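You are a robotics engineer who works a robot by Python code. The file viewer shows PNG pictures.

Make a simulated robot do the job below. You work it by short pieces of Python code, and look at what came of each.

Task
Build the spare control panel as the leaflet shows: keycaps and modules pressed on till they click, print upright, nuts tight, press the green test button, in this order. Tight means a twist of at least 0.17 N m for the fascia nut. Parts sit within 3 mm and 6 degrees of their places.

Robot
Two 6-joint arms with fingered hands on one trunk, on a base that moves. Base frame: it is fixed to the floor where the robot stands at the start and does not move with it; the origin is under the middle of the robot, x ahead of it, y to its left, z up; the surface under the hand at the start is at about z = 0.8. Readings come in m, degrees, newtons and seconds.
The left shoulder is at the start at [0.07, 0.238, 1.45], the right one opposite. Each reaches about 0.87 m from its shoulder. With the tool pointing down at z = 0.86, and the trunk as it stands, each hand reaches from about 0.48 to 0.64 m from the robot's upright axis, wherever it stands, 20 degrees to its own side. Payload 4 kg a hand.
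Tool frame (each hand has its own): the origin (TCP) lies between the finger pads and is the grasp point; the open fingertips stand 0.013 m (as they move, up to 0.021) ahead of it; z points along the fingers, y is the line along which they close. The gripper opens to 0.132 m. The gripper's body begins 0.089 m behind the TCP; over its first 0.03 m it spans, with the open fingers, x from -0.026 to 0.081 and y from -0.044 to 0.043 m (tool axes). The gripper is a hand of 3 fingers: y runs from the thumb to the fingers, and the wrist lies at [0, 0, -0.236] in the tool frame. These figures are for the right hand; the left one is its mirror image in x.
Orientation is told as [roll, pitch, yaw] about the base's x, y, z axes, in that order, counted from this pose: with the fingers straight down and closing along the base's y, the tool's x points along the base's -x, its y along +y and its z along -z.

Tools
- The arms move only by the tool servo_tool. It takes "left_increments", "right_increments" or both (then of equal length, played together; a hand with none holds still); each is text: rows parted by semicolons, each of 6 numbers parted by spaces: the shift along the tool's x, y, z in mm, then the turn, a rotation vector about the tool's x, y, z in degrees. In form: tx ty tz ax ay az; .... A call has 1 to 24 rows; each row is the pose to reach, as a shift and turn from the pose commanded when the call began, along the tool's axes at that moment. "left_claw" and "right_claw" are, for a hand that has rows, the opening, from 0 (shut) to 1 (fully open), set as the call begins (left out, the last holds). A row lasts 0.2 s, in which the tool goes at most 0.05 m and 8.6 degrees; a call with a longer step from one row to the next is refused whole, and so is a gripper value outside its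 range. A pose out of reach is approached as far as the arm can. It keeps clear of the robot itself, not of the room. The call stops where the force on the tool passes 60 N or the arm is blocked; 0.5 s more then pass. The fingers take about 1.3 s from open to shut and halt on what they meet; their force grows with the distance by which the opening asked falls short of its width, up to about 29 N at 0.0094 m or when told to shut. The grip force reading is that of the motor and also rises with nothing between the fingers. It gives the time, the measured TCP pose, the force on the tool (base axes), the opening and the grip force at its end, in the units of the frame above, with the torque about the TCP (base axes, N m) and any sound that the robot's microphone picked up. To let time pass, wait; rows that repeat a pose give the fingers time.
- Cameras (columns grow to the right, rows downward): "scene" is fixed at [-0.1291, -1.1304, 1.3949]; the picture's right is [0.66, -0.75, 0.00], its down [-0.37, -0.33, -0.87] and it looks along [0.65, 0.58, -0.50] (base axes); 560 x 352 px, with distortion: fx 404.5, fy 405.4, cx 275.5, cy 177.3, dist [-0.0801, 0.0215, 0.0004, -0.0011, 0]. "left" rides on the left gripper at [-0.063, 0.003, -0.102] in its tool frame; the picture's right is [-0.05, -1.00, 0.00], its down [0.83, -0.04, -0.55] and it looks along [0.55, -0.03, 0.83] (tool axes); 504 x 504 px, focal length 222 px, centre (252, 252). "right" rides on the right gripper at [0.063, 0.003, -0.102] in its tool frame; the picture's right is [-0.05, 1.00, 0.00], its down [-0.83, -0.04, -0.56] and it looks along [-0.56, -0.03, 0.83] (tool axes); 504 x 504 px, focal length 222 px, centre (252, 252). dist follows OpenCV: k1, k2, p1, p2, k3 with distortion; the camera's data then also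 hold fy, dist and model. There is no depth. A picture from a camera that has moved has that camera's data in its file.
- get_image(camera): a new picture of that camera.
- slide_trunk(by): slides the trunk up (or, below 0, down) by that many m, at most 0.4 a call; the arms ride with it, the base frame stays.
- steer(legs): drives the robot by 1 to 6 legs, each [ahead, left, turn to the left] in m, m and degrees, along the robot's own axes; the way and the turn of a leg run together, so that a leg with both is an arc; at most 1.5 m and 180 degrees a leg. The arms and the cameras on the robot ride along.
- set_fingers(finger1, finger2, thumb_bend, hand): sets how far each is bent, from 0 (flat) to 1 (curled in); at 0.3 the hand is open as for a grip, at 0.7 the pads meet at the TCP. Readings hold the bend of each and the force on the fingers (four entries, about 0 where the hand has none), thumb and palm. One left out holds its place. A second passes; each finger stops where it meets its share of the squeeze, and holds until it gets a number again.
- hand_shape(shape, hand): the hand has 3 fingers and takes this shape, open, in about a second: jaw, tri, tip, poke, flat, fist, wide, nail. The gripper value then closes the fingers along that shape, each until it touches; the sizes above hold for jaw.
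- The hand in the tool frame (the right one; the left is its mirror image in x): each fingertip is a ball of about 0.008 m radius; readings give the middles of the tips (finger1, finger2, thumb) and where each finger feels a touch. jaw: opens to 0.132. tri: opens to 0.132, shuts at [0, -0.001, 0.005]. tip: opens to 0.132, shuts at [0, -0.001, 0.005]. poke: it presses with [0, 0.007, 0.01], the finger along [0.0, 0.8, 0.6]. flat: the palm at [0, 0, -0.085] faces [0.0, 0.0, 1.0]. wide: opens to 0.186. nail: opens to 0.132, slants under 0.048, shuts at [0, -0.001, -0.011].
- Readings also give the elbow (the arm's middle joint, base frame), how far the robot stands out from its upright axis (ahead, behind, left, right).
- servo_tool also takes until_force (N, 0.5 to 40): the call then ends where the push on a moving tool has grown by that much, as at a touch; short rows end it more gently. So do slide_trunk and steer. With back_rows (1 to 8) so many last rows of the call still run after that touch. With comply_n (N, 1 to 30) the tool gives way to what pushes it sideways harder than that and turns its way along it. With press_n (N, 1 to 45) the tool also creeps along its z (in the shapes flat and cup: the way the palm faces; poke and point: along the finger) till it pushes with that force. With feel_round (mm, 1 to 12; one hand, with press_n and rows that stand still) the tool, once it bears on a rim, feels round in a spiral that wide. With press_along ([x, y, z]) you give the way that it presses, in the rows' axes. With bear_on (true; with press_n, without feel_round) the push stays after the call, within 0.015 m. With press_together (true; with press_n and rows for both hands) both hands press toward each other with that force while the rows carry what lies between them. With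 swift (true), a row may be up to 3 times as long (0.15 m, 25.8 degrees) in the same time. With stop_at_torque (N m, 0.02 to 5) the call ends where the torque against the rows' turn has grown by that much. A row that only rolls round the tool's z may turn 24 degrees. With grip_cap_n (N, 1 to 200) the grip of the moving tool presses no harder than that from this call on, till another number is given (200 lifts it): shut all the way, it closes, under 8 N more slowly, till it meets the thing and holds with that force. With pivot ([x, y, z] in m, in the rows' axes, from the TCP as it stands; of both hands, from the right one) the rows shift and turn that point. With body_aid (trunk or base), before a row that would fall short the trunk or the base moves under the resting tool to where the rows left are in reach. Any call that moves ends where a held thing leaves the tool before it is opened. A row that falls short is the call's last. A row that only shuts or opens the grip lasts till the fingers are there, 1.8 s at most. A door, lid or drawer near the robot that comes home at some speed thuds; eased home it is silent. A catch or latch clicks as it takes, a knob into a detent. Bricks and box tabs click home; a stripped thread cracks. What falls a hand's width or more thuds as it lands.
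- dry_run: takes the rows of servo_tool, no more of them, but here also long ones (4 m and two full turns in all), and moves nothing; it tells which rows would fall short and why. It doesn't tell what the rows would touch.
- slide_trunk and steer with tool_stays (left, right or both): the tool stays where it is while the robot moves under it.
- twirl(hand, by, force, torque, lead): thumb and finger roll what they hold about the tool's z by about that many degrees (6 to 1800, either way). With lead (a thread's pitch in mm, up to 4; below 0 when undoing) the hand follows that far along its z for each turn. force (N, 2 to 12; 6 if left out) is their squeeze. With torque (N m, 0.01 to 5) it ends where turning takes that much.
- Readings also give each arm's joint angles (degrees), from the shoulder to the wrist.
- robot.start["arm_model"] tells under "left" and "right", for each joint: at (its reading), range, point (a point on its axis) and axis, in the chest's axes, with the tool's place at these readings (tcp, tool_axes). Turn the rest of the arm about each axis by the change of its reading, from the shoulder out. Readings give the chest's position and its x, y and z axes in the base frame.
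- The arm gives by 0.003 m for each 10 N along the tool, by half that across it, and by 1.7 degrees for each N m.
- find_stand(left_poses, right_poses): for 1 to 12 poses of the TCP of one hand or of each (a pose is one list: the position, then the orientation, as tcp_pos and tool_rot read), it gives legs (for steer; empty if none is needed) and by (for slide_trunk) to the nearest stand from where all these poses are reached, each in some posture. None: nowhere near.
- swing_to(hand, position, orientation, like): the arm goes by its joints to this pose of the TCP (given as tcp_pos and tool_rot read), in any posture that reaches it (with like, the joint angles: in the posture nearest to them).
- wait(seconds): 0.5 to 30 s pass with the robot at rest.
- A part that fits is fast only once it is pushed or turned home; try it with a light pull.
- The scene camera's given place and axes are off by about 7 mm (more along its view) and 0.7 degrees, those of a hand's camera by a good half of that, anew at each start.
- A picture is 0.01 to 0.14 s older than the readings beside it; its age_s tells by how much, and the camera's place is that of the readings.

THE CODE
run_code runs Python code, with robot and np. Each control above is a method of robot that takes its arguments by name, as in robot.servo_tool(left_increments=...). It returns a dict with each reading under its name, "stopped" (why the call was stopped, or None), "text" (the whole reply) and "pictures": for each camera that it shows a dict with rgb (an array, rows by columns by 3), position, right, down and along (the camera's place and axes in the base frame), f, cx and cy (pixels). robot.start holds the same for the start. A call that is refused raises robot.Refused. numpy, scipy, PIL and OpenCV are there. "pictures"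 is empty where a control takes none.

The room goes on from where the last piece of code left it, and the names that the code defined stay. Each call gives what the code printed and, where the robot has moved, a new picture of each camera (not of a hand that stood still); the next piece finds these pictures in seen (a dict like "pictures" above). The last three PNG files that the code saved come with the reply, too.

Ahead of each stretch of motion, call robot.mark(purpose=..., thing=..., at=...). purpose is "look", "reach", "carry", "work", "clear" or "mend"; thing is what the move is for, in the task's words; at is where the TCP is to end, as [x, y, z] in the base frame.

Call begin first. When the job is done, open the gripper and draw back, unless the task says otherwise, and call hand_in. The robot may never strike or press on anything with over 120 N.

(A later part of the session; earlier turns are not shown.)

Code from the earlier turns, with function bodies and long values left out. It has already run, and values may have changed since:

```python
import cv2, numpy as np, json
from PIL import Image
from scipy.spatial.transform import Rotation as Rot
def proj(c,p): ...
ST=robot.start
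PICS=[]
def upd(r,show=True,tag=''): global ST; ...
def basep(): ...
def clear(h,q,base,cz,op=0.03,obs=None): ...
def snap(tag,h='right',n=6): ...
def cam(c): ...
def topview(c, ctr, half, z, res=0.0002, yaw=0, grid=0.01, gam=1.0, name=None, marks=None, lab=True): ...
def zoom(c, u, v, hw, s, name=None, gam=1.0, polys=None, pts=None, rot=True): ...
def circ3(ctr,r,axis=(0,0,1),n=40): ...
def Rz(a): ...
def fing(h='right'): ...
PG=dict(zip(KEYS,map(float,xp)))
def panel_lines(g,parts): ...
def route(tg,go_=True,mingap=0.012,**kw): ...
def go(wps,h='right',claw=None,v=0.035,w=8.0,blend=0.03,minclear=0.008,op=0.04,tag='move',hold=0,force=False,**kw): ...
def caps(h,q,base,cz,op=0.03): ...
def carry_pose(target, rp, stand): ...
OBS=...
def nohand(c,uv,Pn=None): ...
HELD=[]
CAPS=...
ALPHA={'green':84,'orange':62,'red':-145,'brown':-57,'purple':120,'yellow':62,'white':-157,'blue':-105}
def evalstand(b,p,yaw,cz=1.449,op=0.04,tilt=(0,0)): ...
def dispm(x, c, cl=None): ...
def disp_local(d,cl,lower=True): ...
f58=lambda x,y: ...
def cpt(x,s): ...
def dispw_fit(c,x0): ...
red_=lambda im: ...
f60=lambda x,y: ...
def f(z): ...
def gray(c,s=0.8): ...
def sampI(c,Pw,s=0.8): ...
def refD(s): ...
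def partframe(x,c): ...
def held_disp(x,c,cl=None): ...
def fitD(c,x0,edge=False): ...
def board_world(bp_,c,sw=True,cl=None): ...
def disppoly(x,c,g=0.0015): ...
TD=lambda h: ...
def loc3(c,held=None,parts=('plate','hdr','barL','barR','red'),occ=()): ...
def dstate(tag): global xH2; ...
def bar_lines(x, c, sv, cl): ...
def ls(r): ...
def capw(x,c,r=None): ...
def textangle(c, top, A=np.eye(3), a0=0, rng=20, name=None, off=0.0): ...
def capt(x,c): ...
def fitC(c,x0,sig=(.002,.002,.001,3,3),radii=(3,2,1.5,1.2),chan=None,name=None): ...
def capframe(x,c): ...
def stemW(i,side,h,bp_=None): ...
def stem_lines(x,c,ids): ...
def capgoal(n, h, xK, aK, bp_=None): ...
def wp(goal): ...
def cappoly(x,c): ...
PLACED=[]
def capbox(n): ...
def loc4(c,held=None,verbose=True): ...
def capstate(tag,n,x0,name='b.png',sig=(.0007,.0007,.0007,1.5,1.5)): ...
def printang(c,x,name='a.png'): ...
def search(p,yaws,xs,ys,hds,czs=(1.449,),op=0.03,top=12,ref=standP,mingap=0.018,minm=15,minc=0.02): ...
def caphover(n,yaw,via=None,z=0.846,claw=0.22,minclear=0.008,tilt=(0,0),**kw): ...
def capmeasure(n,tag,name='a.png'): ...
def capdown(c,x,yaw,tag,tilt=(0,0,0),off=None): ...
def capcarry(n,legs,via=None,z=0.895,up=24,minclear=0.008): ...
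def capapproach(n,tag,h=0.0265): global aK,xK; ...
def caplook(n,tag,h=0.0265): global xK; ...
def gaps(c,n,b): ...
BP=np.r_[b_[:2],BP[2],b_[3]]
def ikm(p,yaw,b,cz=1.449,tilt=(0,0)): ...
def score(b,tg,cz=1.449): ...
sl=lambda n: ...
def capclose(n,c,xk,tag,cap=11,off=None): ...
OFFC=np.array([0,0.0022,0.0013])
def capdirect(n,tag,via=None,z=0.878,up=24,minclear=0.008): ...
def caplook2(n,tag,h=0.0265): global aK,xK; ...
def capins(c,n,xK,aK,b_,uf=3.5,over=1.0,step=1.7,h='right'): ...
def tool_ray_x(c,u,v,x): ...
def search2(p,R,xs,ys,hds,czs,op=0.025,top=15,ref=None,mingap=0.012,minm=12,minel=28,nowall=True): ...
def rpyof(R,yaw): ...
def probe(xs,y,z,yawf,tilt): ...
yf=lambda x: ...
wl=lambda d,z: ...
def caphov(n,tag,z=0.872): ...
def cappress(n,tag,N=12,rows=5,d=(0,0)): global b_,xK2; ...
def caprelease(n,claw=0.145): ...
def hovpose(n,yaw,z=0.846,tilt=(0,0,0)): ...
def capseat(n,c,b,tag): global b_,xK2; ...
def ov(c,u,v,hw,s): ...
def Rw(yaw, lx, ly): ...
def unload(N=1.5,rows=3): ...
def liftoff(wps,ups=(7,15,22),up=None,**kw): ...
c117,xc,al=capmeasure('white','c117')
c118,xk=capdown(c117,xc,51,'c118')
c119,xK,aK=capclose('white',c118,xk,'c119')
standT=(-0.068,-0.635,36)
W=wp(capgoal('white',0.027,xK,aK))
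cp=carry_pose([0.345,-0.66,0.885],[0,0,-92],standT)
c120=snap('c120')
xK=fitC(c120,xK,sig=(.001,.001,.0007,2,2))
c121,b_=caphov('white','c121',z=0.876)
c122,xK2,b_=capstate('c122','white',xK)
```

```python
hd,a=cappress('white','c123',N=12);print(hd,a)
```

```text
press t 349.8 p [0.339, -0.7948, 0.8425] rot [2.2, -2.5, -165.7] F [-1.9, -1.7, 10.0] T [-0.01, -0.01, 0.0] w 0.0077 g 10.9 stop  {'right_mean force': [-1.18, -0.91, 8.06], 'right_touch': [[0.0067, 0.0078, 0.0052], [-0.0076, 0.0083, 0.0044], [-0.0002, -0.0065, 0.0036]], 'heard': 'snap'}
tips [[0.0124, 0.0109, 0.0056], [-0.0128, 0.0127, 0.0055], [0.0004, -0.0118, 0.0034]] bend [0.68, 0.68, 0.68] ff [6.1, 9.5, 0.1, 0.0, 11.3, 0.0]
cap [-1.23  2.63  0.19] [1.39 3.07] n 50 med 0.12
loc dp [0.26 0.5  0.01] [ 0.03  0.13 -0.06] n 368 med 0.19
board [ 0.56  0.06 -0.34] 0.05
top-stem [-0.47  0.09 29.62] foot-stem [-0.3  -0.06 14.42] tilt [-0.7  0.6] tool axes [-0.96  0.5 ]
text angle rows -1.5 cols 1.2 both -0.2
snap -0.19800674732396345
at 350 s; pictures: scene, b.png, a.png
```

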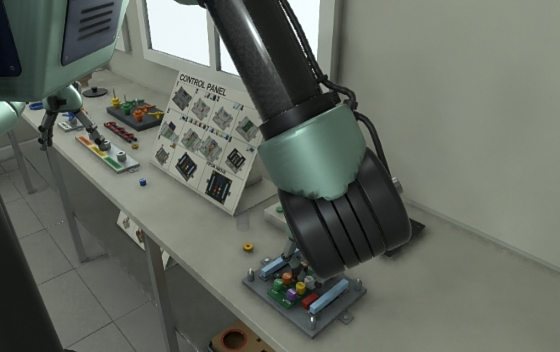

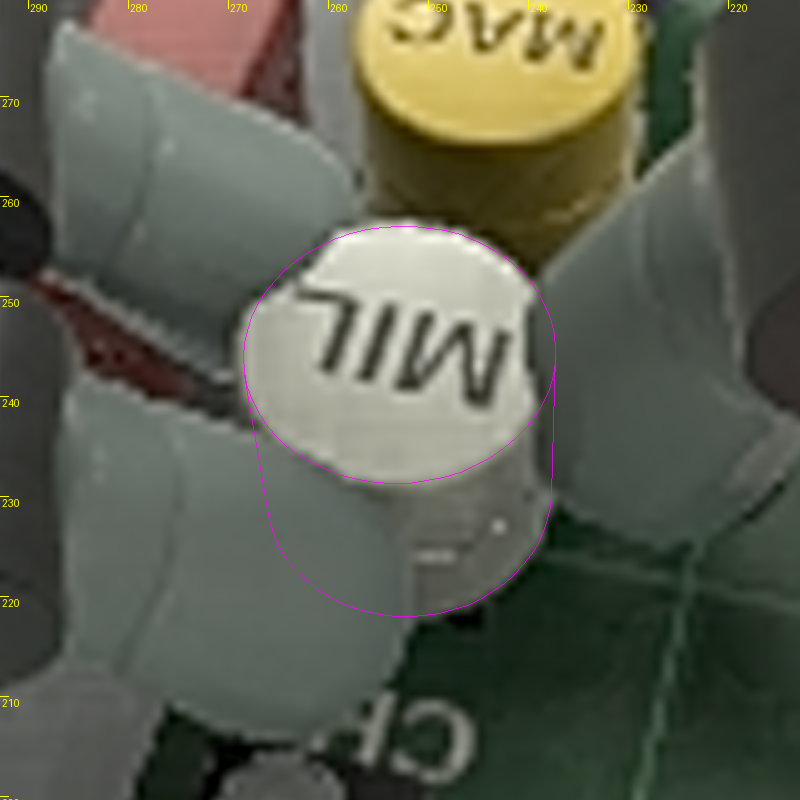

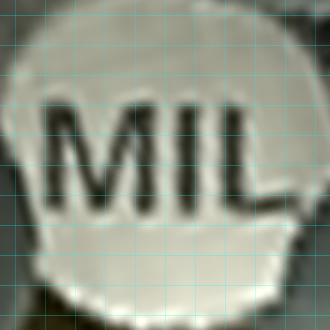

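```python
print(CAPS['blue'],ALPHA['blue'],ALPHA)
for b in [(-0.05,-0.58,66),(-0.04,-0.59,68),(-0.03,-0.60,72),(-0.06,-0.615,66),(-0.05,-0.60,68),(-0.06,-0.58,66),(-0.05,-0.56,64),(-0.05,-0.55,60)]:
    print(b,[evalstand(b,[*CAPS['blue'],z],-126) for z in (0.815,0.875)])
print(OFFC)
print([ (k,ST[k]) for k in ST if 'joint' in k or 'rot' in k or 'robot' in k])
```

```text
(0.3538, -0.1831) -108.5 {'green': 84, 'orange': np.float64(61.46499715244636), 'red': np.float64(-141.45976634613734), 'brown': np.float64(-68.2974603337832), 'purple': np.float64(119.40434571437753), 'yellow': np.float64(63.660448469317416), 'white': 211.7, 'blue': -108.5}
(-0.05, -0.58, 66) [(np.float64(0.0), 20, (np.float64(0.04), 'f'), np.float64(0.068), [26, -3, 46, -3, -72, 104]), (np.float64(0.0), 19, (np.float64(0.067), 'f'), np.float64(0.068), [22, -4, 64, -3, -86, 104])]
(-0.04, -0.59, 68) [(np.float64(0.0), 20, (np.float64(0.04), 'f'), np.float64(0.063), [26, -3, 47, -2, -73, 106]), (np.float64(0.0), 20, (np.float64(0.067), 'f'), np.float64(0.063), [21, -3, 65, -3, -86, 105])]
(-0.03, -0.6, 72) [(np.float64(0.0), 23, (np.float64(0.04), 'f'), np.float64(0.064), [23, 0, 51, 0, -74, 108]), (np.float64(0.0), 23, (np.float64(0.067), 'f'), np.float64(0.064), [19, 0, 68, 0, -87, 108])]
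(-0.06, -0.615, 66) [(np.float64(0.0), 18, (np.float64(0.04), 'f'), np.float64(0.076), [41, -3, 20, -3, -61, 105]), (np.float64(0.0), 19, (np.float64(0.067), 'f'), np.float64(0.076), [31, -4, 50, -3, -81, 104])]
(-0.05, -0.6, 68) [(np.float64(0.0), 21, (np.float64(0.04), 'f'), np.float64(0.072), [29, -2, 41, -2, -70, 106]), (np.float64(0.0), 21, (np.float64(0.067), 'f'), np.float64(0.072), [24, -2, 60, -2, -85, 105])]
(-0.06, -0.58, 66) [(np.float64(0.0), 21, (np.float64(0.04), 'f'), np.float64(0.078), [27, -2, 44, -2, -72, 104]), (np.float64(0.0), 21, (np.float64(0.067), 'f'), np.float64(0.078), [23, -2, 63, -2, -85, 103])]
(-0.05, -0.56, 64) [(np.float64(0.0), 19, (np.float64(0.04), 'f'), np.float64(0.064), [23, -4, 50, -4, -74, 103]), (np.float64(0.0), 18, (np.float64(0.067), 'f'), np.float64(0.064), [20, -5, 67, -5, -87, 102])]
(-0.05, -0.55, 60) [(np.float64(0.0), 16, (np.float64(0.04), 'f'), np.float64(0.056), [25, -7, 47, -7, -73, 101]), (np.float64(0.0), 14, (np.float64(0.067), 'f'), np.float64(0.056), [21, -9, 65, -8, -86, 100])]
[0.     0.0022 0.0013]
[('left_tool_rot', [0.0, 0.1, 36.1]), ('left_joint angles', [11.9, -5.2, 0.0, 97.8, -5.4, -109.8, 89.3]), ('right_tool_rot', [2.2, -2.5, -165.7]), ('right_joint angles', [-30.5, 28.9, 0.0, 105.9, 25.1, -76.9, 120.0]), ("right joints allow a turn about the tool's z of", [50.0, -290.0]), ('robot x, y, heading', [-0.0717, -0.6347, 36.4])]
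at 350 s; pictures: none, as the robot has not moved
```

```python
standU=(-0.05,-0.59,67)
cp=carry_pose([0.335,-0.42,0.885],[0,0,-126],standU);print(cp)
robot.mark(purpose='clear',thing='white keycap',at=[float(z) for z in cp[:3]])
unload();HELD[:]=[];PLACED.append('white')
r=liftoff([cp],ups=(2.2,5.5,11,18,25),claw=0.14);print(r.get('heard'))
c124=snap('c124')
route([standU],go_=False)
```

```text
[np.float64(0.3462227210740814), np.float64(-0.6843548004732226), 0.885, 0, 0, np.float64(-156.6)]
unload t 350.6 p [0.3395, -0.7947, 0.8432] rot [2.1, -2.5, -165.8] F [-1.1, -0.4, 3.0] T [0.04, -0.01, 0.0] w 0.0074 g 10.8 stop  {'right_mean force': [-1.74, -0.45, 5.21], 'right_touch': [[0.0066, 0.0082, 0.0061], [-0.0078, 0.0074, 0.0051], [-0.0012, -0.0064, 0.0036]]}
rows 10 ik err 0.0 [] joint margin 24 clear (0.109, 't', 9) q end [-20.  12. 111.  12. -91. 107.]
lift t 353.1 p [0.3458, -0.6834, 0.8833] rot [0.2, 0.1, -156.7] F [-0.5, 0.1, 0.1] T [-0.01, -0.01, 0.0] w 0.017 g 0.1 stop  
None
legs [[0.0482, 0.0117, 30.6]] gap 0.04 (np.float64(0.019), 'f') (np.float64(0.257), 't') hand ends [ 0.3332 -0.4202]
at 353 s; pictures: scene, right
```

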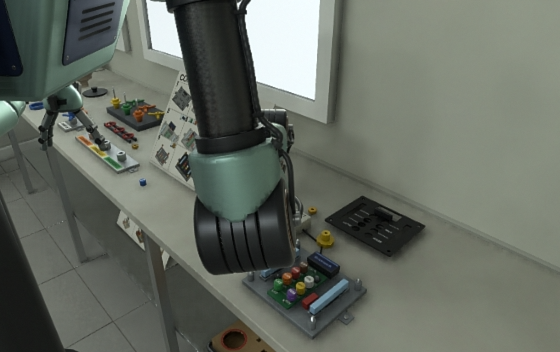

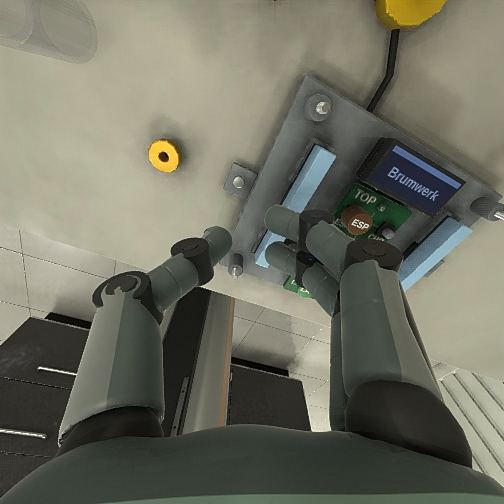

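```python
b,cz=basep();q=np.array(ST['right_joint angles'])
for s in np.linspace(0,1,11):
    bb=b+(np.array(standU)-b)*s;C=caps('right',q,bb,cz,0.02);a_,b2_,r_=C['f']
    d=np.linalg.norm(OBS-b2_,axis=1);d2=np.linalg.norm(OBS-a_,axis=1)
    print(round(s,1),clear('right',q,bb,cz,0.02),a_.round(3),b2_.round(3),r_,OBS[d.argmin()],OBS[d2.argmin()])
```

```text
0.0 (np.float64(0.114), 't') [ 0.353 -0.715  0.965] [ 0.347 -0.7    0.885] 0.02 [ 0.396  -0.5598  0.854 ] [ 0.396  -0.5598  0.854 ]
0.1 (np.float64(0.092), 't') [ 0.359 -0.688  0.965] [ 0.352 -0.673  0.885] 0.02 [ 0.396  -0.5598  0.854 ] [ 0.396  -0.5598  0.854 ]
0.2 (np.float64(0.072), 't') [ 0.364 -0.661  0.965] [ 0.356 -0.646  0.885] 0.02 [ 0.396  -0.5598  0.854 ] [ 0.396  -0.5598  0.854 ]
0.3 (np.float64(0.056), 't') [ 0.367 -0.633  0.965] [ 0.358 -0.619  0.885] 0.02 [ 0.396  -0.5598  0.854 ] [ 0.396  -0.5598  0.854 ]
0.4 (np.float64(0.038), 'f') [ 0.369 -0.606  0.965] [ 0.36  -0.592  0.885] 0.02 [ 0.396  -0.5598  0.854 ] [ 0.396  -0.5598  0.854 ]
0.5 (np.float64(0.025), 'f') [ 0.37  -0.578  0.965] [ 0.36  -0.565  0.885] 0.02 [ 0.389  -0.5514  0.854 ] [ 0.396  -0.5598  0.854 ]
0.6 (np.float64(0.023), 'f') [ 0.37  -0.551  0.965] [ 0.359 -0.538  0.885] 0.02 [ 0.389  -0.5405  0.854 ] [ 0.389  -0.5514  0.854 ]
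0.7 (np.float64(0.033), 'f') [ 0.368 -0.524  0.965] [ 0.357 -0.511  0.885] 0.02 [ 0.389  -0.5405  0.854 ] [ 0.389  -0.5405  0.854 ]
0.8 (np.float64(0.051), 'f') [ 0.366 -0.497  0.965] [ 0.354 -0.485  0.885] 0.02 [ 0.396  -0.5321  0.854 ] [ 0.396  -0.5321  0.854 ]
0.9 (np.float64(0.072), 'f') [ 0.362 -0.47   0.965] [ 0.349 -0.459  0.885] 0.02 [ 0.396  -0.5321  0.854 ] [ 0.396  -0.5321  0.854 ]
1.0 (np.float64(0.091), 'f') [ 0.357 -0.443  0.965] [ 0.343 -0.433  0.885] 0.02 [ 0.4393 -0.4363  0.8303] [ 0.4746 -0.4485  0.8938]
at 353 s; pictures: none, as the robot has not moved
```

```python
W=hovpose('blue',-126)
robot.mark(purpose='reach',thing='blue keycap',at=[float(W[0]),float(W[1]),0.815])
r=robot.steer(legs=[[0.0482,0.0117,30.6]]);upd(r,tag='drive');print(r['robot x, y, heading'])
r=go([[0.348,-0.25,0.875,0,0,-126],W],claw=0.18,hold=1,v=0.04,tag='hover');fing()
c125,xc,a=capmeasure('blue','c125');print(xc,a)
```

```text
drive t 355.4 p [0.3338, -0.4218, 0.8839] rot [0.3, 0.3, -126.1] F [-0.1, -0.4, 0.6] T [0.02, 0.03, 0.01] w 0.017 g 0.1 stop  
[-0.0426, -0.5902, 66.5]
rows 8 ik err 0.0 [] joint margin 19 clear (0.054, 'f', 7) q end [ 25.  -4.  54.  -4. -79. 105.]
hover t 357.8 p [0.3527, -0.1813, 0.8481] rot [0.1, -0.2, -126.2] F [-0.5, 0.8, -1.6] T [0.0, 0.01, 0.0] w 0.0225 g 0.1 stop  
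tips [[0.012, 0.019, 0.0056], [-0.0121, 0.0195, 0.006], [0.0005, -0.0212, 0.004]] bend [0.63, 0.63, 0.63] ff [0.0, 0.0, 0.0, 0.0, 0.1, 0.1]
fit [ 0.3527 -0.1837  0.8159  0.0089] sd [0.0001 0.0001 0.0003 0.0001] n 54 med 0.09 inl 1.0
text angle rows -109.0 cols -108.3 both -108.9
[ 0.3527 -0.1837  0.8159  0.0089] -108.92717973608163
at 358 s; pictures: scene, right, left, a.png
```

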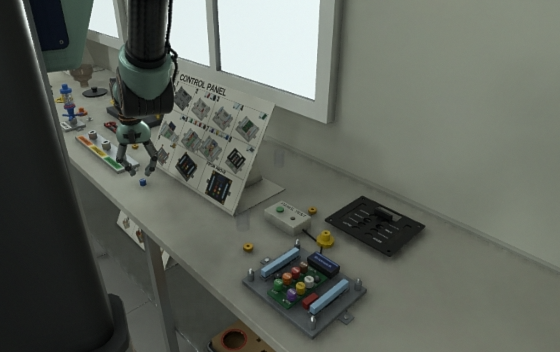

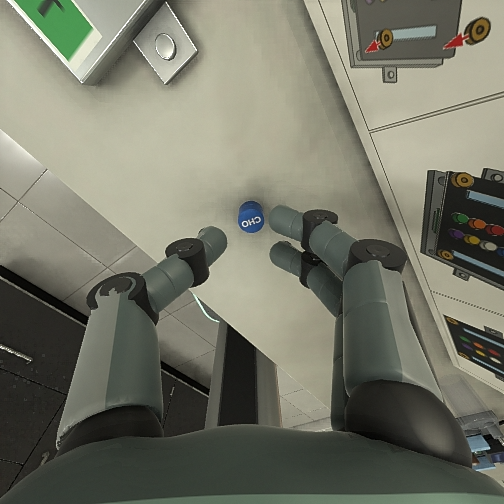

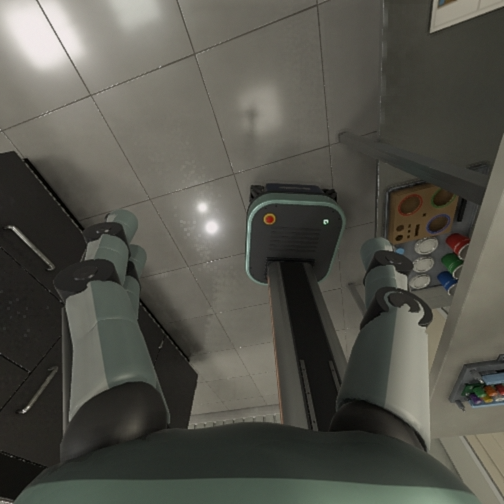

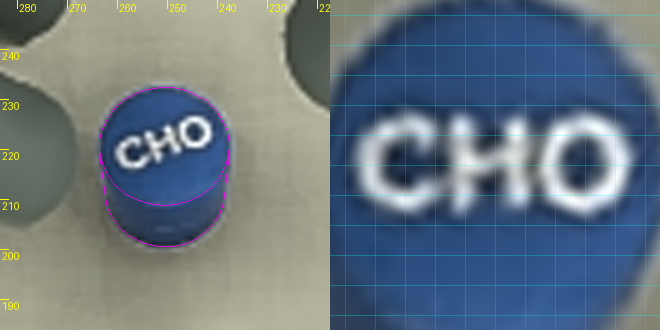

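```python
c126,xk=capdown(c125,xc,-126,'c126');print(xk)
```

```text
down [-1.84 -0.8  30.87  0.1   0.2  -0.2 ]
down t 358.9 p [0.3505, -0.1827, 0.8149] rot [-0.3, -0.1, -126.1] F [-0.3, 0.2, 1.1] T [0.0, -0.01, -0.01] w 0.0225 g 0.2 stop  
cap [ 0.5   2.09 -0.89] [-0.23  0.03] n 102 med 0.12
[ 0.0005  0.0021 -0.0009 -0.227   0.0296]
at 359 s; pictures: scene, right
```

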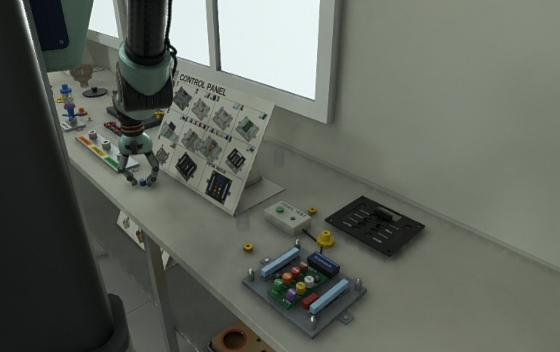

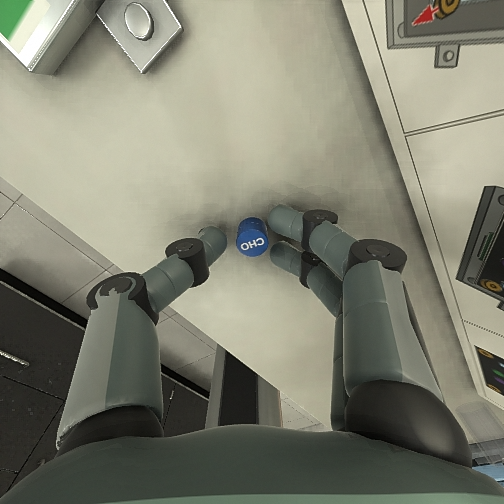

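```python
c127,xK,aK=capclose('blue',c126,xk,'c127');print(xK,aK, PG['yaw']+BP[3]-aK)
```

```text
shift [ 0.    0.   -2.19]
close t 360.4 p [0.3525, -0.1825, 0.8178] rot [-0.3, -0.1, -126.1] F [-0.6, 0.2, 0.2] T [0.03, 0.0, 0.0] w 0.0078 g 8.1 stop  {'right_mean force': [0.01, 0.0, 0.51], 'right_touch': [[0.0072, 0.0079, 0.0045], [-0.0068, 0.0077, 0.0052], [-0.0012, -0.0055, 0.0051]]}
tips [[0.012, 0.0116, 0.005], [-0.0123, 0.0124, 0.0049], [-0.0001, -0.012, 0.0042]] bend [0.68, 0.67, 0.68] ff [4.1, 3.3, 0.0, 0.1, 7.4, 0.0]
cap [-0.59  2.66  0.8 ] [0.72 0.46] n 42 med 0.06
text angle rows 20.8 cols 21.0 both 20.8
[-0.0006  0.0027  0.0008  0.7212  0.4585] 20.83949264135632 -25.408755429464982
at 360 s; pictures: scene, right, b.png, a.png
```

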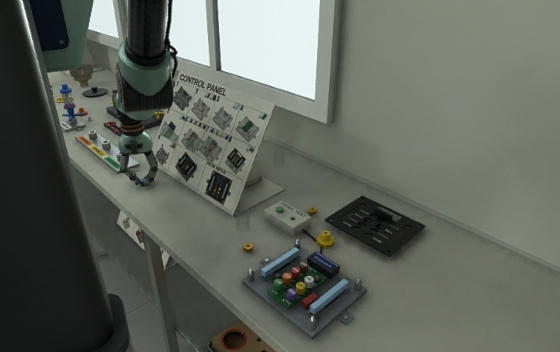

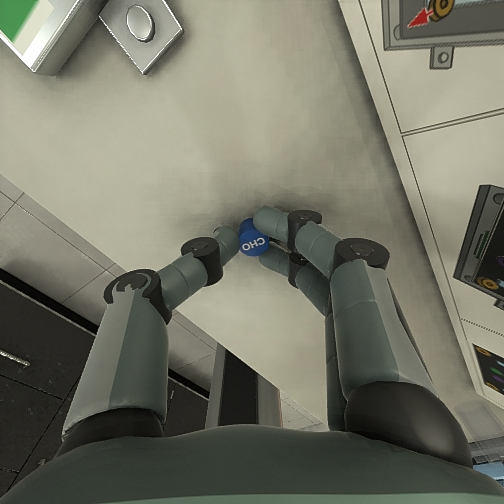

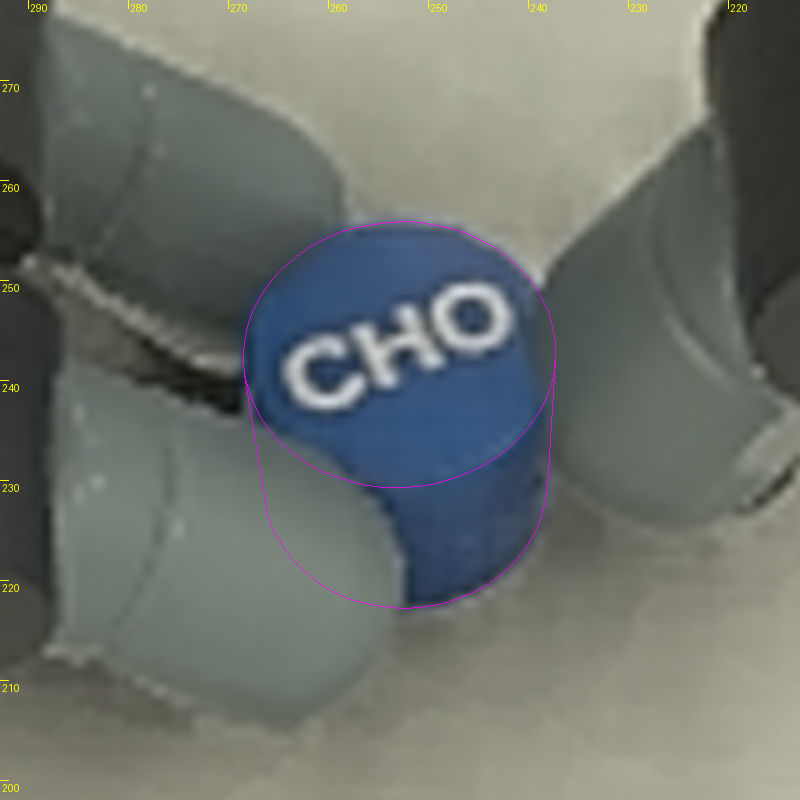

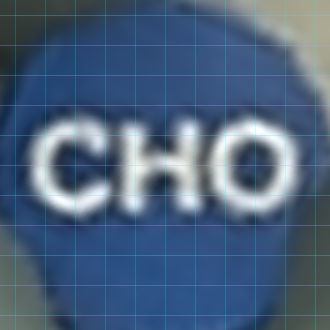

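```python
Wg=wp(capgoal('blue',0.0148,xK,aK));print(Wg)
robot.mark(purpose='carry',thing='blue keycap',at=[float(z) for z in Wg[:3]])
r=liftoff([[0.342,-0.23,0.875,0,0,-110],[0.33,-0.42,0.893,0,0,-35]],ups=(5,14,26),v=0.035);fing()
route([standT],go_=False)
```

```text
[  0.3607  -0.8014   0.8436   0.7212  -0.4585 -25.4116]
rows 16 ik err 0.0 [] joint margin 19 clear (0.047, 'f', 0) q end [-20.   9. 113.   9. -93.  15.]
lift t 364.0 p [0.3278, -0.421, 0.8918] rot [0.2, 0.2, -34.9] F [-0.3, -0.3, 0.6] T [-0.02, 0.01, 0.04] w 0.0074 g 11.2 stop  {'right_touch': [[0.0068, 0.0079, 0.0064], [-0.0072, 0.0088, 0.0048], [-0.0003, -0.0053, 0.0039]]}
tips [[0.0116, 0.0114, 0.0046], [-0.0123, 0.0124, 0.0049], [-0.0001, -0.012, 0.0042]] bend [0.68, 0.67, 0.68] ff [5.8, 5.5, 0.0, 0.0, 9.9, 0.0]
legs [[-0.0506, -0.0106, -30.5]] gap 0.036 (np.float64(0.024), 'f') (np.float64(0.252), 't') hand ends [ 0.3386 -0.679 ]
at 364 s; pictures: scene, right
```

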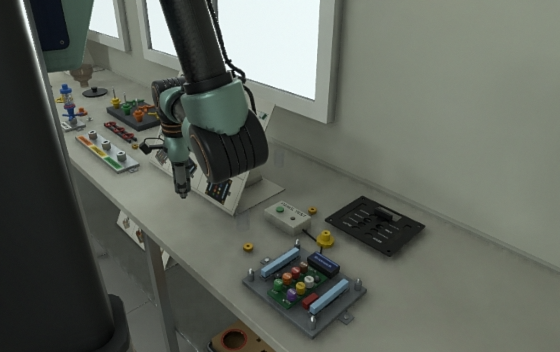

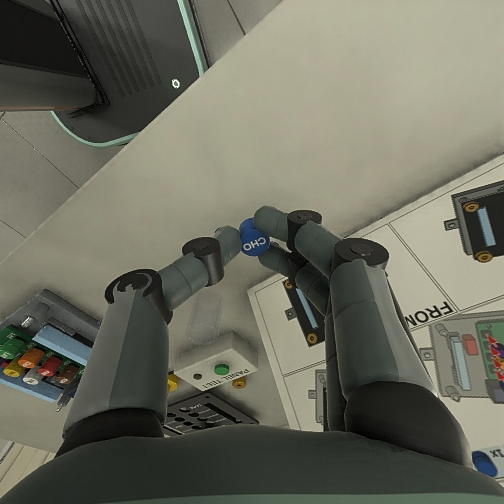

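```python
route([standT])
c128,b_=caphov('blue','c128',z=0.876)
```

```text
legs [[-0.0506, -0.0106, -30.5]] gap 0.036 (np.float64(0.024), 'f') (np.float64(0.252), 't') hand ends [ 0.3386 -0.679 ]
drive t 366.3 p [0.3382, -0.6851, 0.8925] rot [0.3, 0.3, -66.0] F [0.6, 1.1, 0.5] T [-0.01, 0.02, 0.02] w 0.0073 g 10.9 stop  {'right_touch': [[0.007, 0.0075, 0.0051], [-0.0066, 0.0084, 0.0045], [-0.0009, -0.0055, 0.0035]]}
base [-0.0709, -0.6347, 35.5] [-0.0686, -0.6359, 1.45] [-21.0, 10.6, 0.0, 113.8, 10.0, -92.1, 15.7]
rows 7 ik err 0.0 [] joint margin 24 clear (0.123, 'f', 0) q end [-31.  35. 106.  31. -72. -19.]
hover t 368.2 p [0.3606, -0.7999, 0.8571] rot [0.5, -0.5, -25.2] F [0.8, 0.5, -0.1] T [0.02, -0.01, 0.01] w 0.0079 g 7.3 stop  {'right_mean force': [-0.09, -0.1, -0.2], 'right_touch': [[0.0073, 0.0075, 0.0052], [-0.008, 0.008, 0.0054], [-0.0006, -0.006, 0.0043]]}
tips [[0.0116, 0.0114, 0.0046], [-0.0117, 0.0121, 0.0062], [-0.0001, -0.012, 0.0042]] bend [0.68, 0.68, 0.68] ff [4.2, 5.0, 0.1, 0.0, 7.2, 0.0]
cap [-0.17  2.68  0.24] [ 0.61 -0.52] n 37 med 0.1
text angle rows 20.6 cols 21.3 both 20.6
loc dp [-0.24 -0.74 -0.41] [ 0.13 -0.04 -0.06] n 504 med 0.15
board [ 0.09 -0.15  0.15] 0.47
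err [-1.24 -0.32  1.94  0.03  1.   -0.07]
finger gaps [('white', 0, 3.5)] ball heights [25.5 23.7 25.6]
at 368 s; pictures: scene, right, left, b.png, a.png
```

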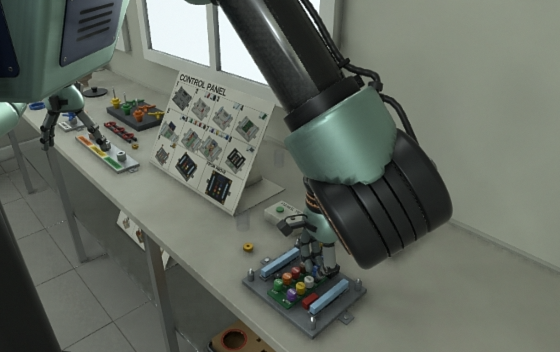

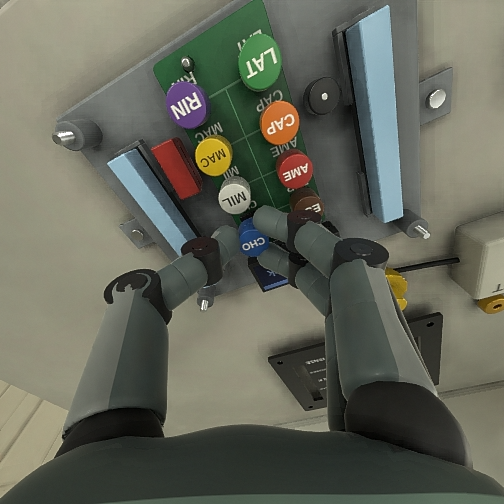

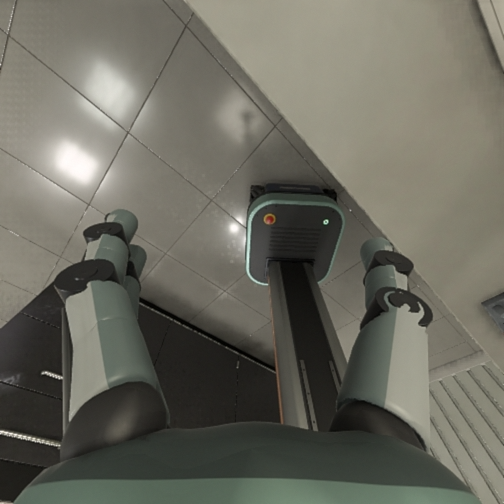

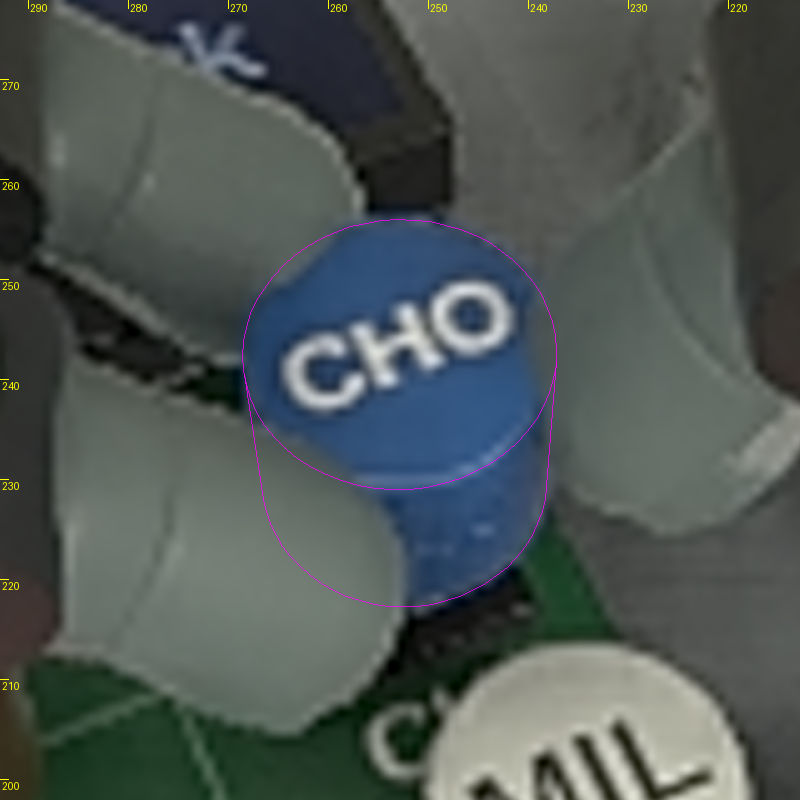

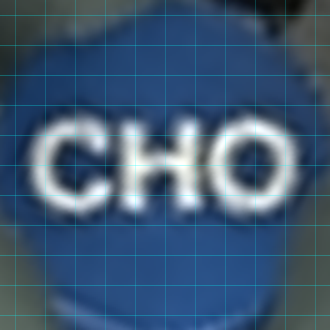

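```python
r=capins(c128,'blue',xK,aK,b_)
c129,xK2,b_=capstate('c129','blue',xK)
print(printang(c129,xK2))
```

```text
height 13.6 first [-1.25 -0.31  0.6   0.03  1.   -0.07]
insert t 370.7 p [0.361, -0.8005, 0.8431] rot [0.4, 0.6, -25.3] F [0.2, 0.4, 0.8] T [-0.01, -0.03, 0.0] w 0.008 g 10.2 stop stopped in row 9 (right hand): the force on the tool changed by as much as  {'right_touch': [[0.0072, 0.0082, 0.005], [-0.0084, 0.0083, 0.0046], [-0.0005, -0.0056, 0.0045]]}
cap [-0.04  2.77 -0.31] [ 1.18 -0.28] n 38 med 0.1
loc dp [ 0.41 -0.95  1.15] [ 0.12 -0.09  0.03] n 476 med 0.21
board [ 0.14 -0.61 -0.08] 0.68
top-stem [-0.14  0.46 31.73] foot-stem [-0.27  0.33 16.53] tilt [0.5 0.5] tool axes [0.54 0.37]
text angle rows 0.4 cols -0.2 both 0.4
0.3540179805668292
at 371 s; pictures: scene, right, b.png, a.png
```

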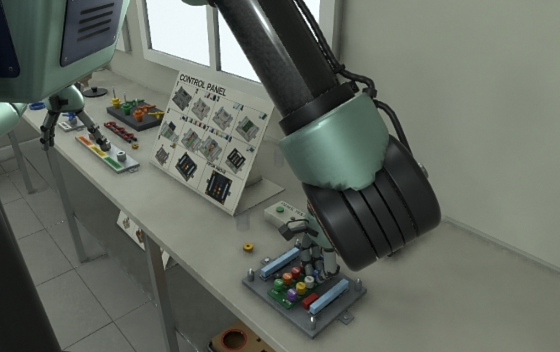

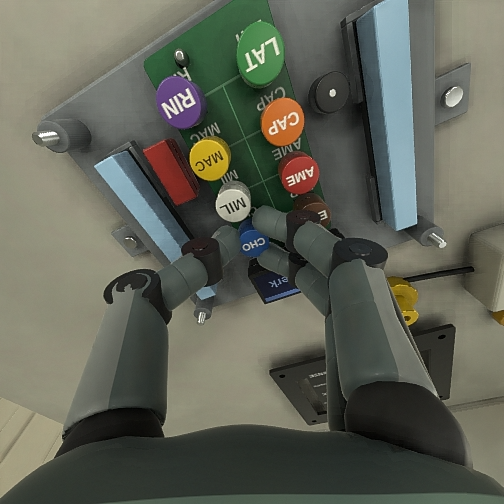

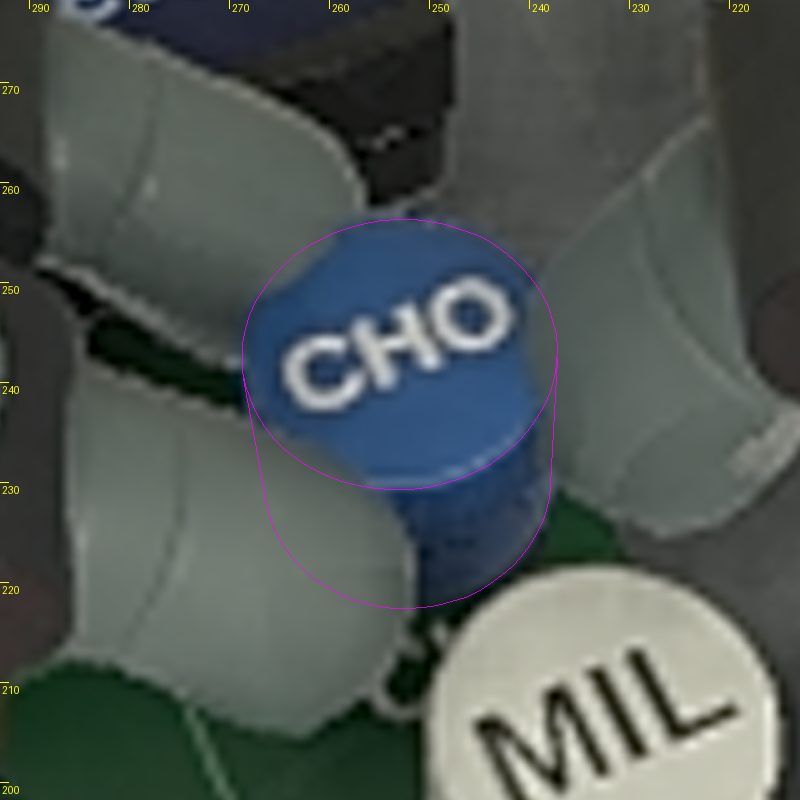

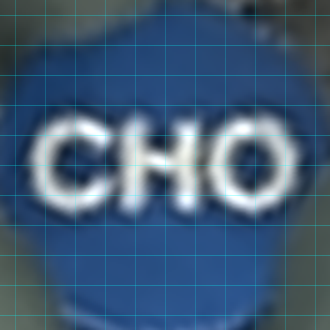

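```python
hd,a=cappress('blue','c130',N=12);print(hd,a)
```

```text
press t 371.8 p [0.3608, -0.8015, 0.8429] rot [0.5, 0.4, -25.3] F [-2.1, -2.5, 11.2] T [0.06, 0.01, -0.01] w 0.0083 g 11.0 stop  {'right_mean force': [-1.04, -0.69, 7.9], 'right_touch': [[0.0079, 0.0106, 0.0045], [-0.0081, 0.0083, 0.005], [-0.0014, -0.0058, 0.0037]], 'heard': 'snap'}
tips [[0.0119, 0.0092, 0.0051], [-0.0118, 0.0119, 0.0044], [-0.0001, -0.012, 0.0042]] bend [0.69, 0.68, 0.68] ff [9.2, 7.4, 0.1, 0.0, 13.4, 0.0]
cap [-0.27  2.53 -1.08] [1.46 0.15] n 34 med 0.09
loc dp [ 0.43 -0.17 -0.98] [0.14 0.03 0.09] n 476 med 0.2
board [ 0.14 -0.59 -0.05] 0.64
top-stem [-0.16 -0.08 30.17] foot-stem [-0.4  -0.23 14.98] tilt [0.9 0.6] tool axes [ 0.42 -0.19]
text angle rows 0.4 cols -1.2 both 0.3
snap 0.26407764200170886
at 372 s; pictures: scene, b.png, a.png
```

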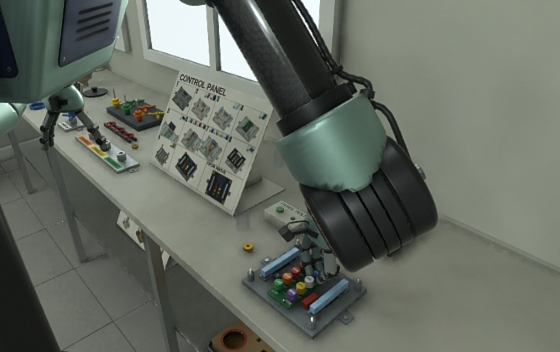

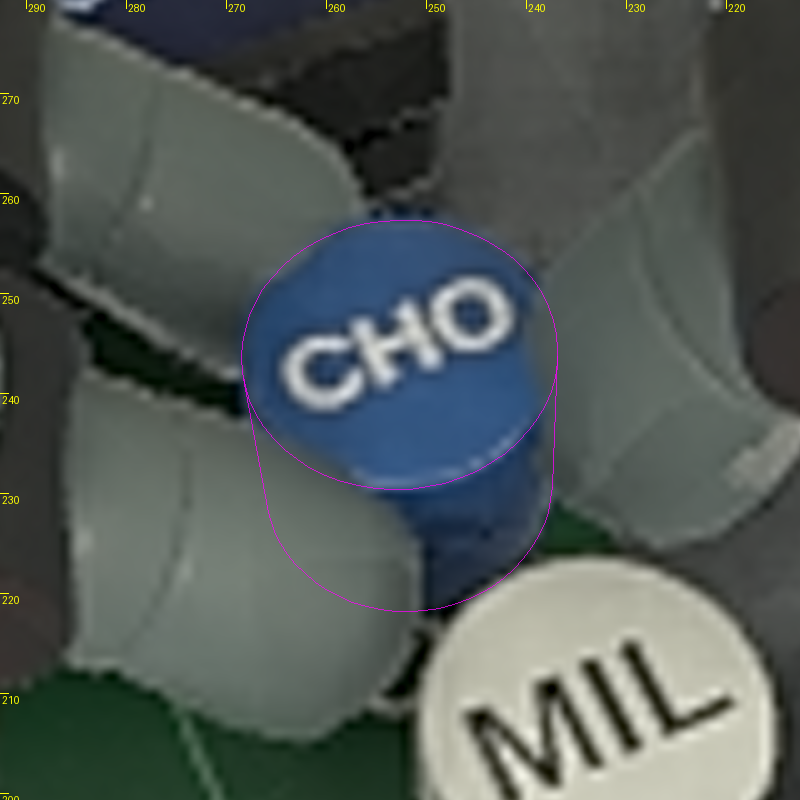

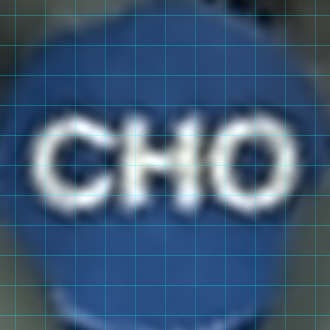

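```python
T={c['tag']:c for c in PICS}
Fc=np.array([0.625,-0.785,0.812])
cor=np.array([Fc+Rz(-4.3)@[a*0.078,b*0.093,0] for a in(-1,0,1) for b in(-1,0,1)])
L=[]
for c in PICS:
    if c['h']!='right':continue
    cm=cam(c);d=cor-cm['position'];z=d@cm['along']
    if z.min()<0.02:continue
    uv=proj(cm,cor);ins=((uv>0)&(uv<503)).all(1)
    try: m=np.array(nohand(c,uv))&ins
    except Exception as e: m=ins
    if m.sum()>=4:L.append((c['tag'],int(m.sum()),np.round(cm['position'],3).tolist(),round(float(np.linalg.norm(Fc-cm['position'])),3),'dp' in c))
for l in L:print(l)
```

```text
('standA', 7, [0.332, -0.612, 1.107], 0.45, True)
('look_red', 4, [0.584, -0.616, 1.025], 0.275, True)
('over_red', 4, [0.622, -0.494, 0.947], 0.321, True)
('over_bar', 5, [0.606, -0.635, 0.959], 0.211, True)
('hover_bar', 4, [0.287, -0.706, 0.951], 0.374, True)
('touch_bar', 4, [0.285, -0.706, 0.945], 0.373, True)
('touch_bar2', 4, [0.285, -0.704, 0.945], 0.374, True)
('touch_bar3', 4, [0.286, -0.703, 0.943], 0.373, True)
('hover_bar2', 4, [0.284, -0.725, 0.947], 0.371, True)
('hover_bar3', 4, [0.283, -0.711, 0.948], 0.375, True)
('hb4', 4, [0.285, -0.71, 0.946], 0.373, True)
('hb5', 4, [0.285, -0.708, 0.947], 0.373, True)
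('tb4', 4, [0.284, -0.71, 0.942], 0.372, True)
('tb5', 4, [0.284, -0.709, 0.941], 0.372, True)
('n', 4, [0.284, -0.709, 0.941], 0.372, True)
('tb6', 4, [0.28, -0.708, 0.937], 0.375, True)
('n', 4, [0.28, -0.708, 0.937], 0.375, True)
('tb7', 4, [0.281, -0.709, 0.936], 0.373, True)
('tb8', 4, [0.281, -0.708, 0.934], 0.373, True)
('after_bar1', 8, [0.286, -0.704, 0.973], 0.384, True)
('c62', 8, [0.344, -0.778, 1.012], 0.345, True)
('c63', 6, [0.338, -0.772, 0.953], 0.319, True)
('c64', 6, [0.339, -0.773, 0.949], 0.317, True)
('c65', 6, [0.338, -0.772, 0.948], 0.318, True)
('c65', 6, [0.337, -0.772, 0.948], 0.319, True)
('c66', 6, [0.337, -0.772, 0.947], 0.318, True)
('c67', 6, [0.337, -0.772, 0.945], 0.317, True)
('c68', 6, [0.337, -0.772, 0.943], 0.316, True)
('c69', 4, [0.343, -0.773, 0.946], 0.312, True)
('c70', 4, [0.343, -0.773, 0.943], 0.312, True)
('c71', 4, [0.348, -0.774, 0.946], 0.308, True)
('c72', 4, [0.348, -0.774, 0.941], 0.306, True)
('c73', 4, [0.351, -0.773, 0.97], 0.317, True)
('c74', 9, [0.339, -0.75, 0.96], 0.324, True)
('c75', 6, [0.399, -0.788, 0.95], 0.265, False)
('c76', 6, [0.4, -0.788, 0.923], 0.251, False)
('c77', 6, [0.401, -0.79, 0.922], 0.25, False)
('c92', 4, [0.285, -0.738, 0.962], 0.375, True)
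('c93', 4, [0.284, -0.739, 0.952], 0.372, True)
('c94', 4, [0.283, -0.738, 0.95], 0.372, True)
('c95', 4, [0.283, -0.739, 0.949], 0.371, True)
('c96', 6, [0.718, -0.516, 0.957], 0.32, False)
('c100', 4, [0.437, -0.57, 0.985], 0.334, False)
('c101', 4, [0.302, -0.747, 0.961], 0.358, True)
('c128', 4, [0.303, -0.769, 0.962], 0.356, True)
at 372 s; pictures: none, as the robot has not moved
```

```python
ims=[]
for t in ['look_red','over_bar','c62','c75','c96','c74']:
    I=topview(T[t],Fc,(0.1,0.11),0.812,res=0.0005,yaw=-4.3,grid=0.02,gam=0.55);ims.append(np.array(I))
Image.fromarray(np.vstack([np.hstack(ims[:3]),np.hstack(ims[3:])])).save('a.png')
ims=[(255*(T[t]['rgbf']/255)**0.7).astype(np.uint8) for t in ['look_red','over_bar','c62','c75']]
Image.fromarray(np.vstack([np.hstack(ims[:2]),np.hstack(ims[2:])])).save('b.png')
```

```text
at 372 s; pictures: a.png, b.png
```

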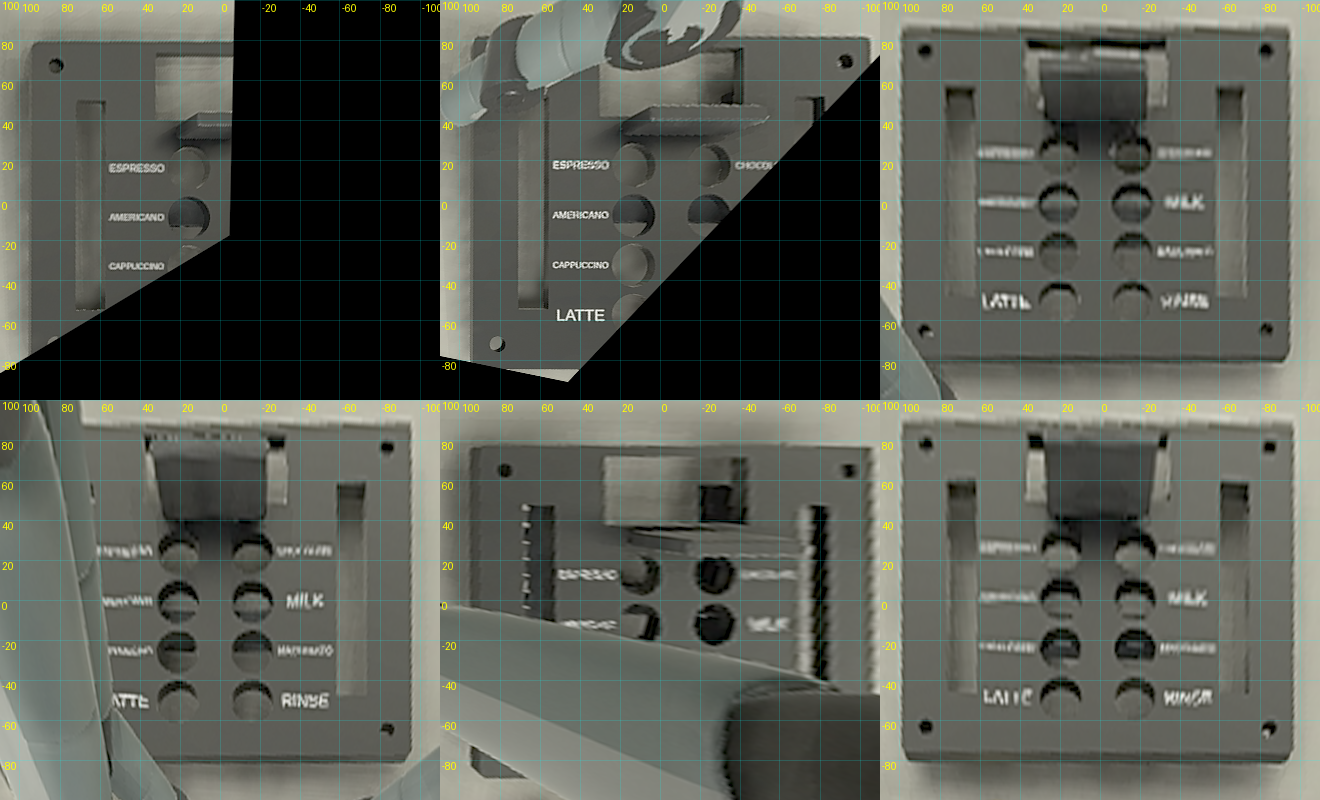

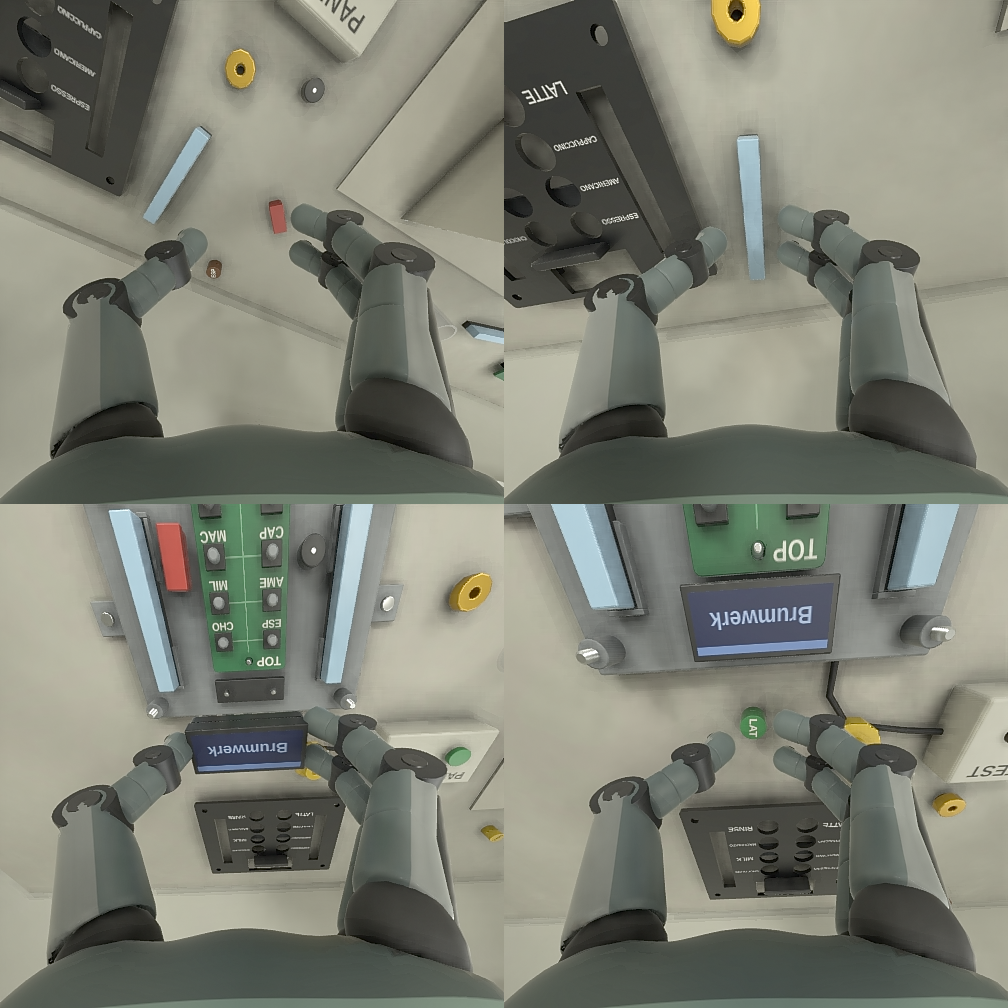

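```python
FG=dict(A=81,B=96,hu=69,hv=84,hr=3.6,sv=66,sw=7,su0=-52,su1=52,wu0=43,wu1=76,wv=35,ku0=-53.2,kp=23.85,kv=17.9,kr=10.3,ru=37,rt=3,rl=22,rh=20)
def fas_local(g,cl=None,rib=True,parts='ohswk'):
    Ls=[]
    def rect(u0,u1,v0,v1,z=0,cut=1.0):
        for a,b in (((u0+cut,v0),(u1-cut,v0)),((u1,v0+cut),(u1,v1-cut)),((u1-cut,v1),(u0+cut,v1)),((u0,v1-cut),(u0,v0+cut))): Ls.append(np.array([[*a,z],[*b,z]],float))
    if 'o' in parts: rect(-g['A'],g['A'],-g['B'],g['B'],cut=5)
    for s in (-1,1):
        if 'h' in parts:
            for t in (-1,1): Ls.append(circ3([s*g['hu'],t*g['hv'],0],g['hr'],n=13))
        if 's' in parts: rect(g['su0'],g['su1'],s*g['sv']-g['sw'],s*g['sv']+g['sw'])
        if 'k' in parts:
            for i in range(4): Ls.append(circ3([g['ku0']+i*g['kp'],s*g['kv'],0],g['kr'],n=25))
    if 'w' in parts: rect(g['wu0'],g['wu1'],-g['wv'],g['wv'])
    if rib: rect(g['ru']-g['rt'],g['ru']+g['rt'],-g['rl'],g['rl'],g['rh'],cut=0.5)
    return [l/1000 for l in Ls]
def fas_R(x): return Rz(x[3])@(Rot.from_rotvec([x[4],x[5],0],degrees=True).as_matrix() if len(x)>4 else np.eye(3))
def fas_world(x,g=None,**kw): R_=fas_R(x);return [x[:3]+l@R_.T for l in fas_local(g or FG,**kw)]
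tags=['look_red','over_bar','c62','c74','c75']
xF=np.array([0.6265,-0.7845,0.8135,-4.3])
ims=[]
for t in tags:
    c=T[t];uv=proj(cam(c),xF[:3])[0]
    ims.append(np.array(zoom(c,np.clip(uv[0],110,394),np.clip(uv[1],100,404),(110,100),3,gam=0.6,polys=fas_world(xF))))
Image.fromarray(np.vstack([np.hstack(ims[:2]),np.hstack(ims[2:4])])).save('a.png')
```

```text
at 372 s; pictures: a.png
```

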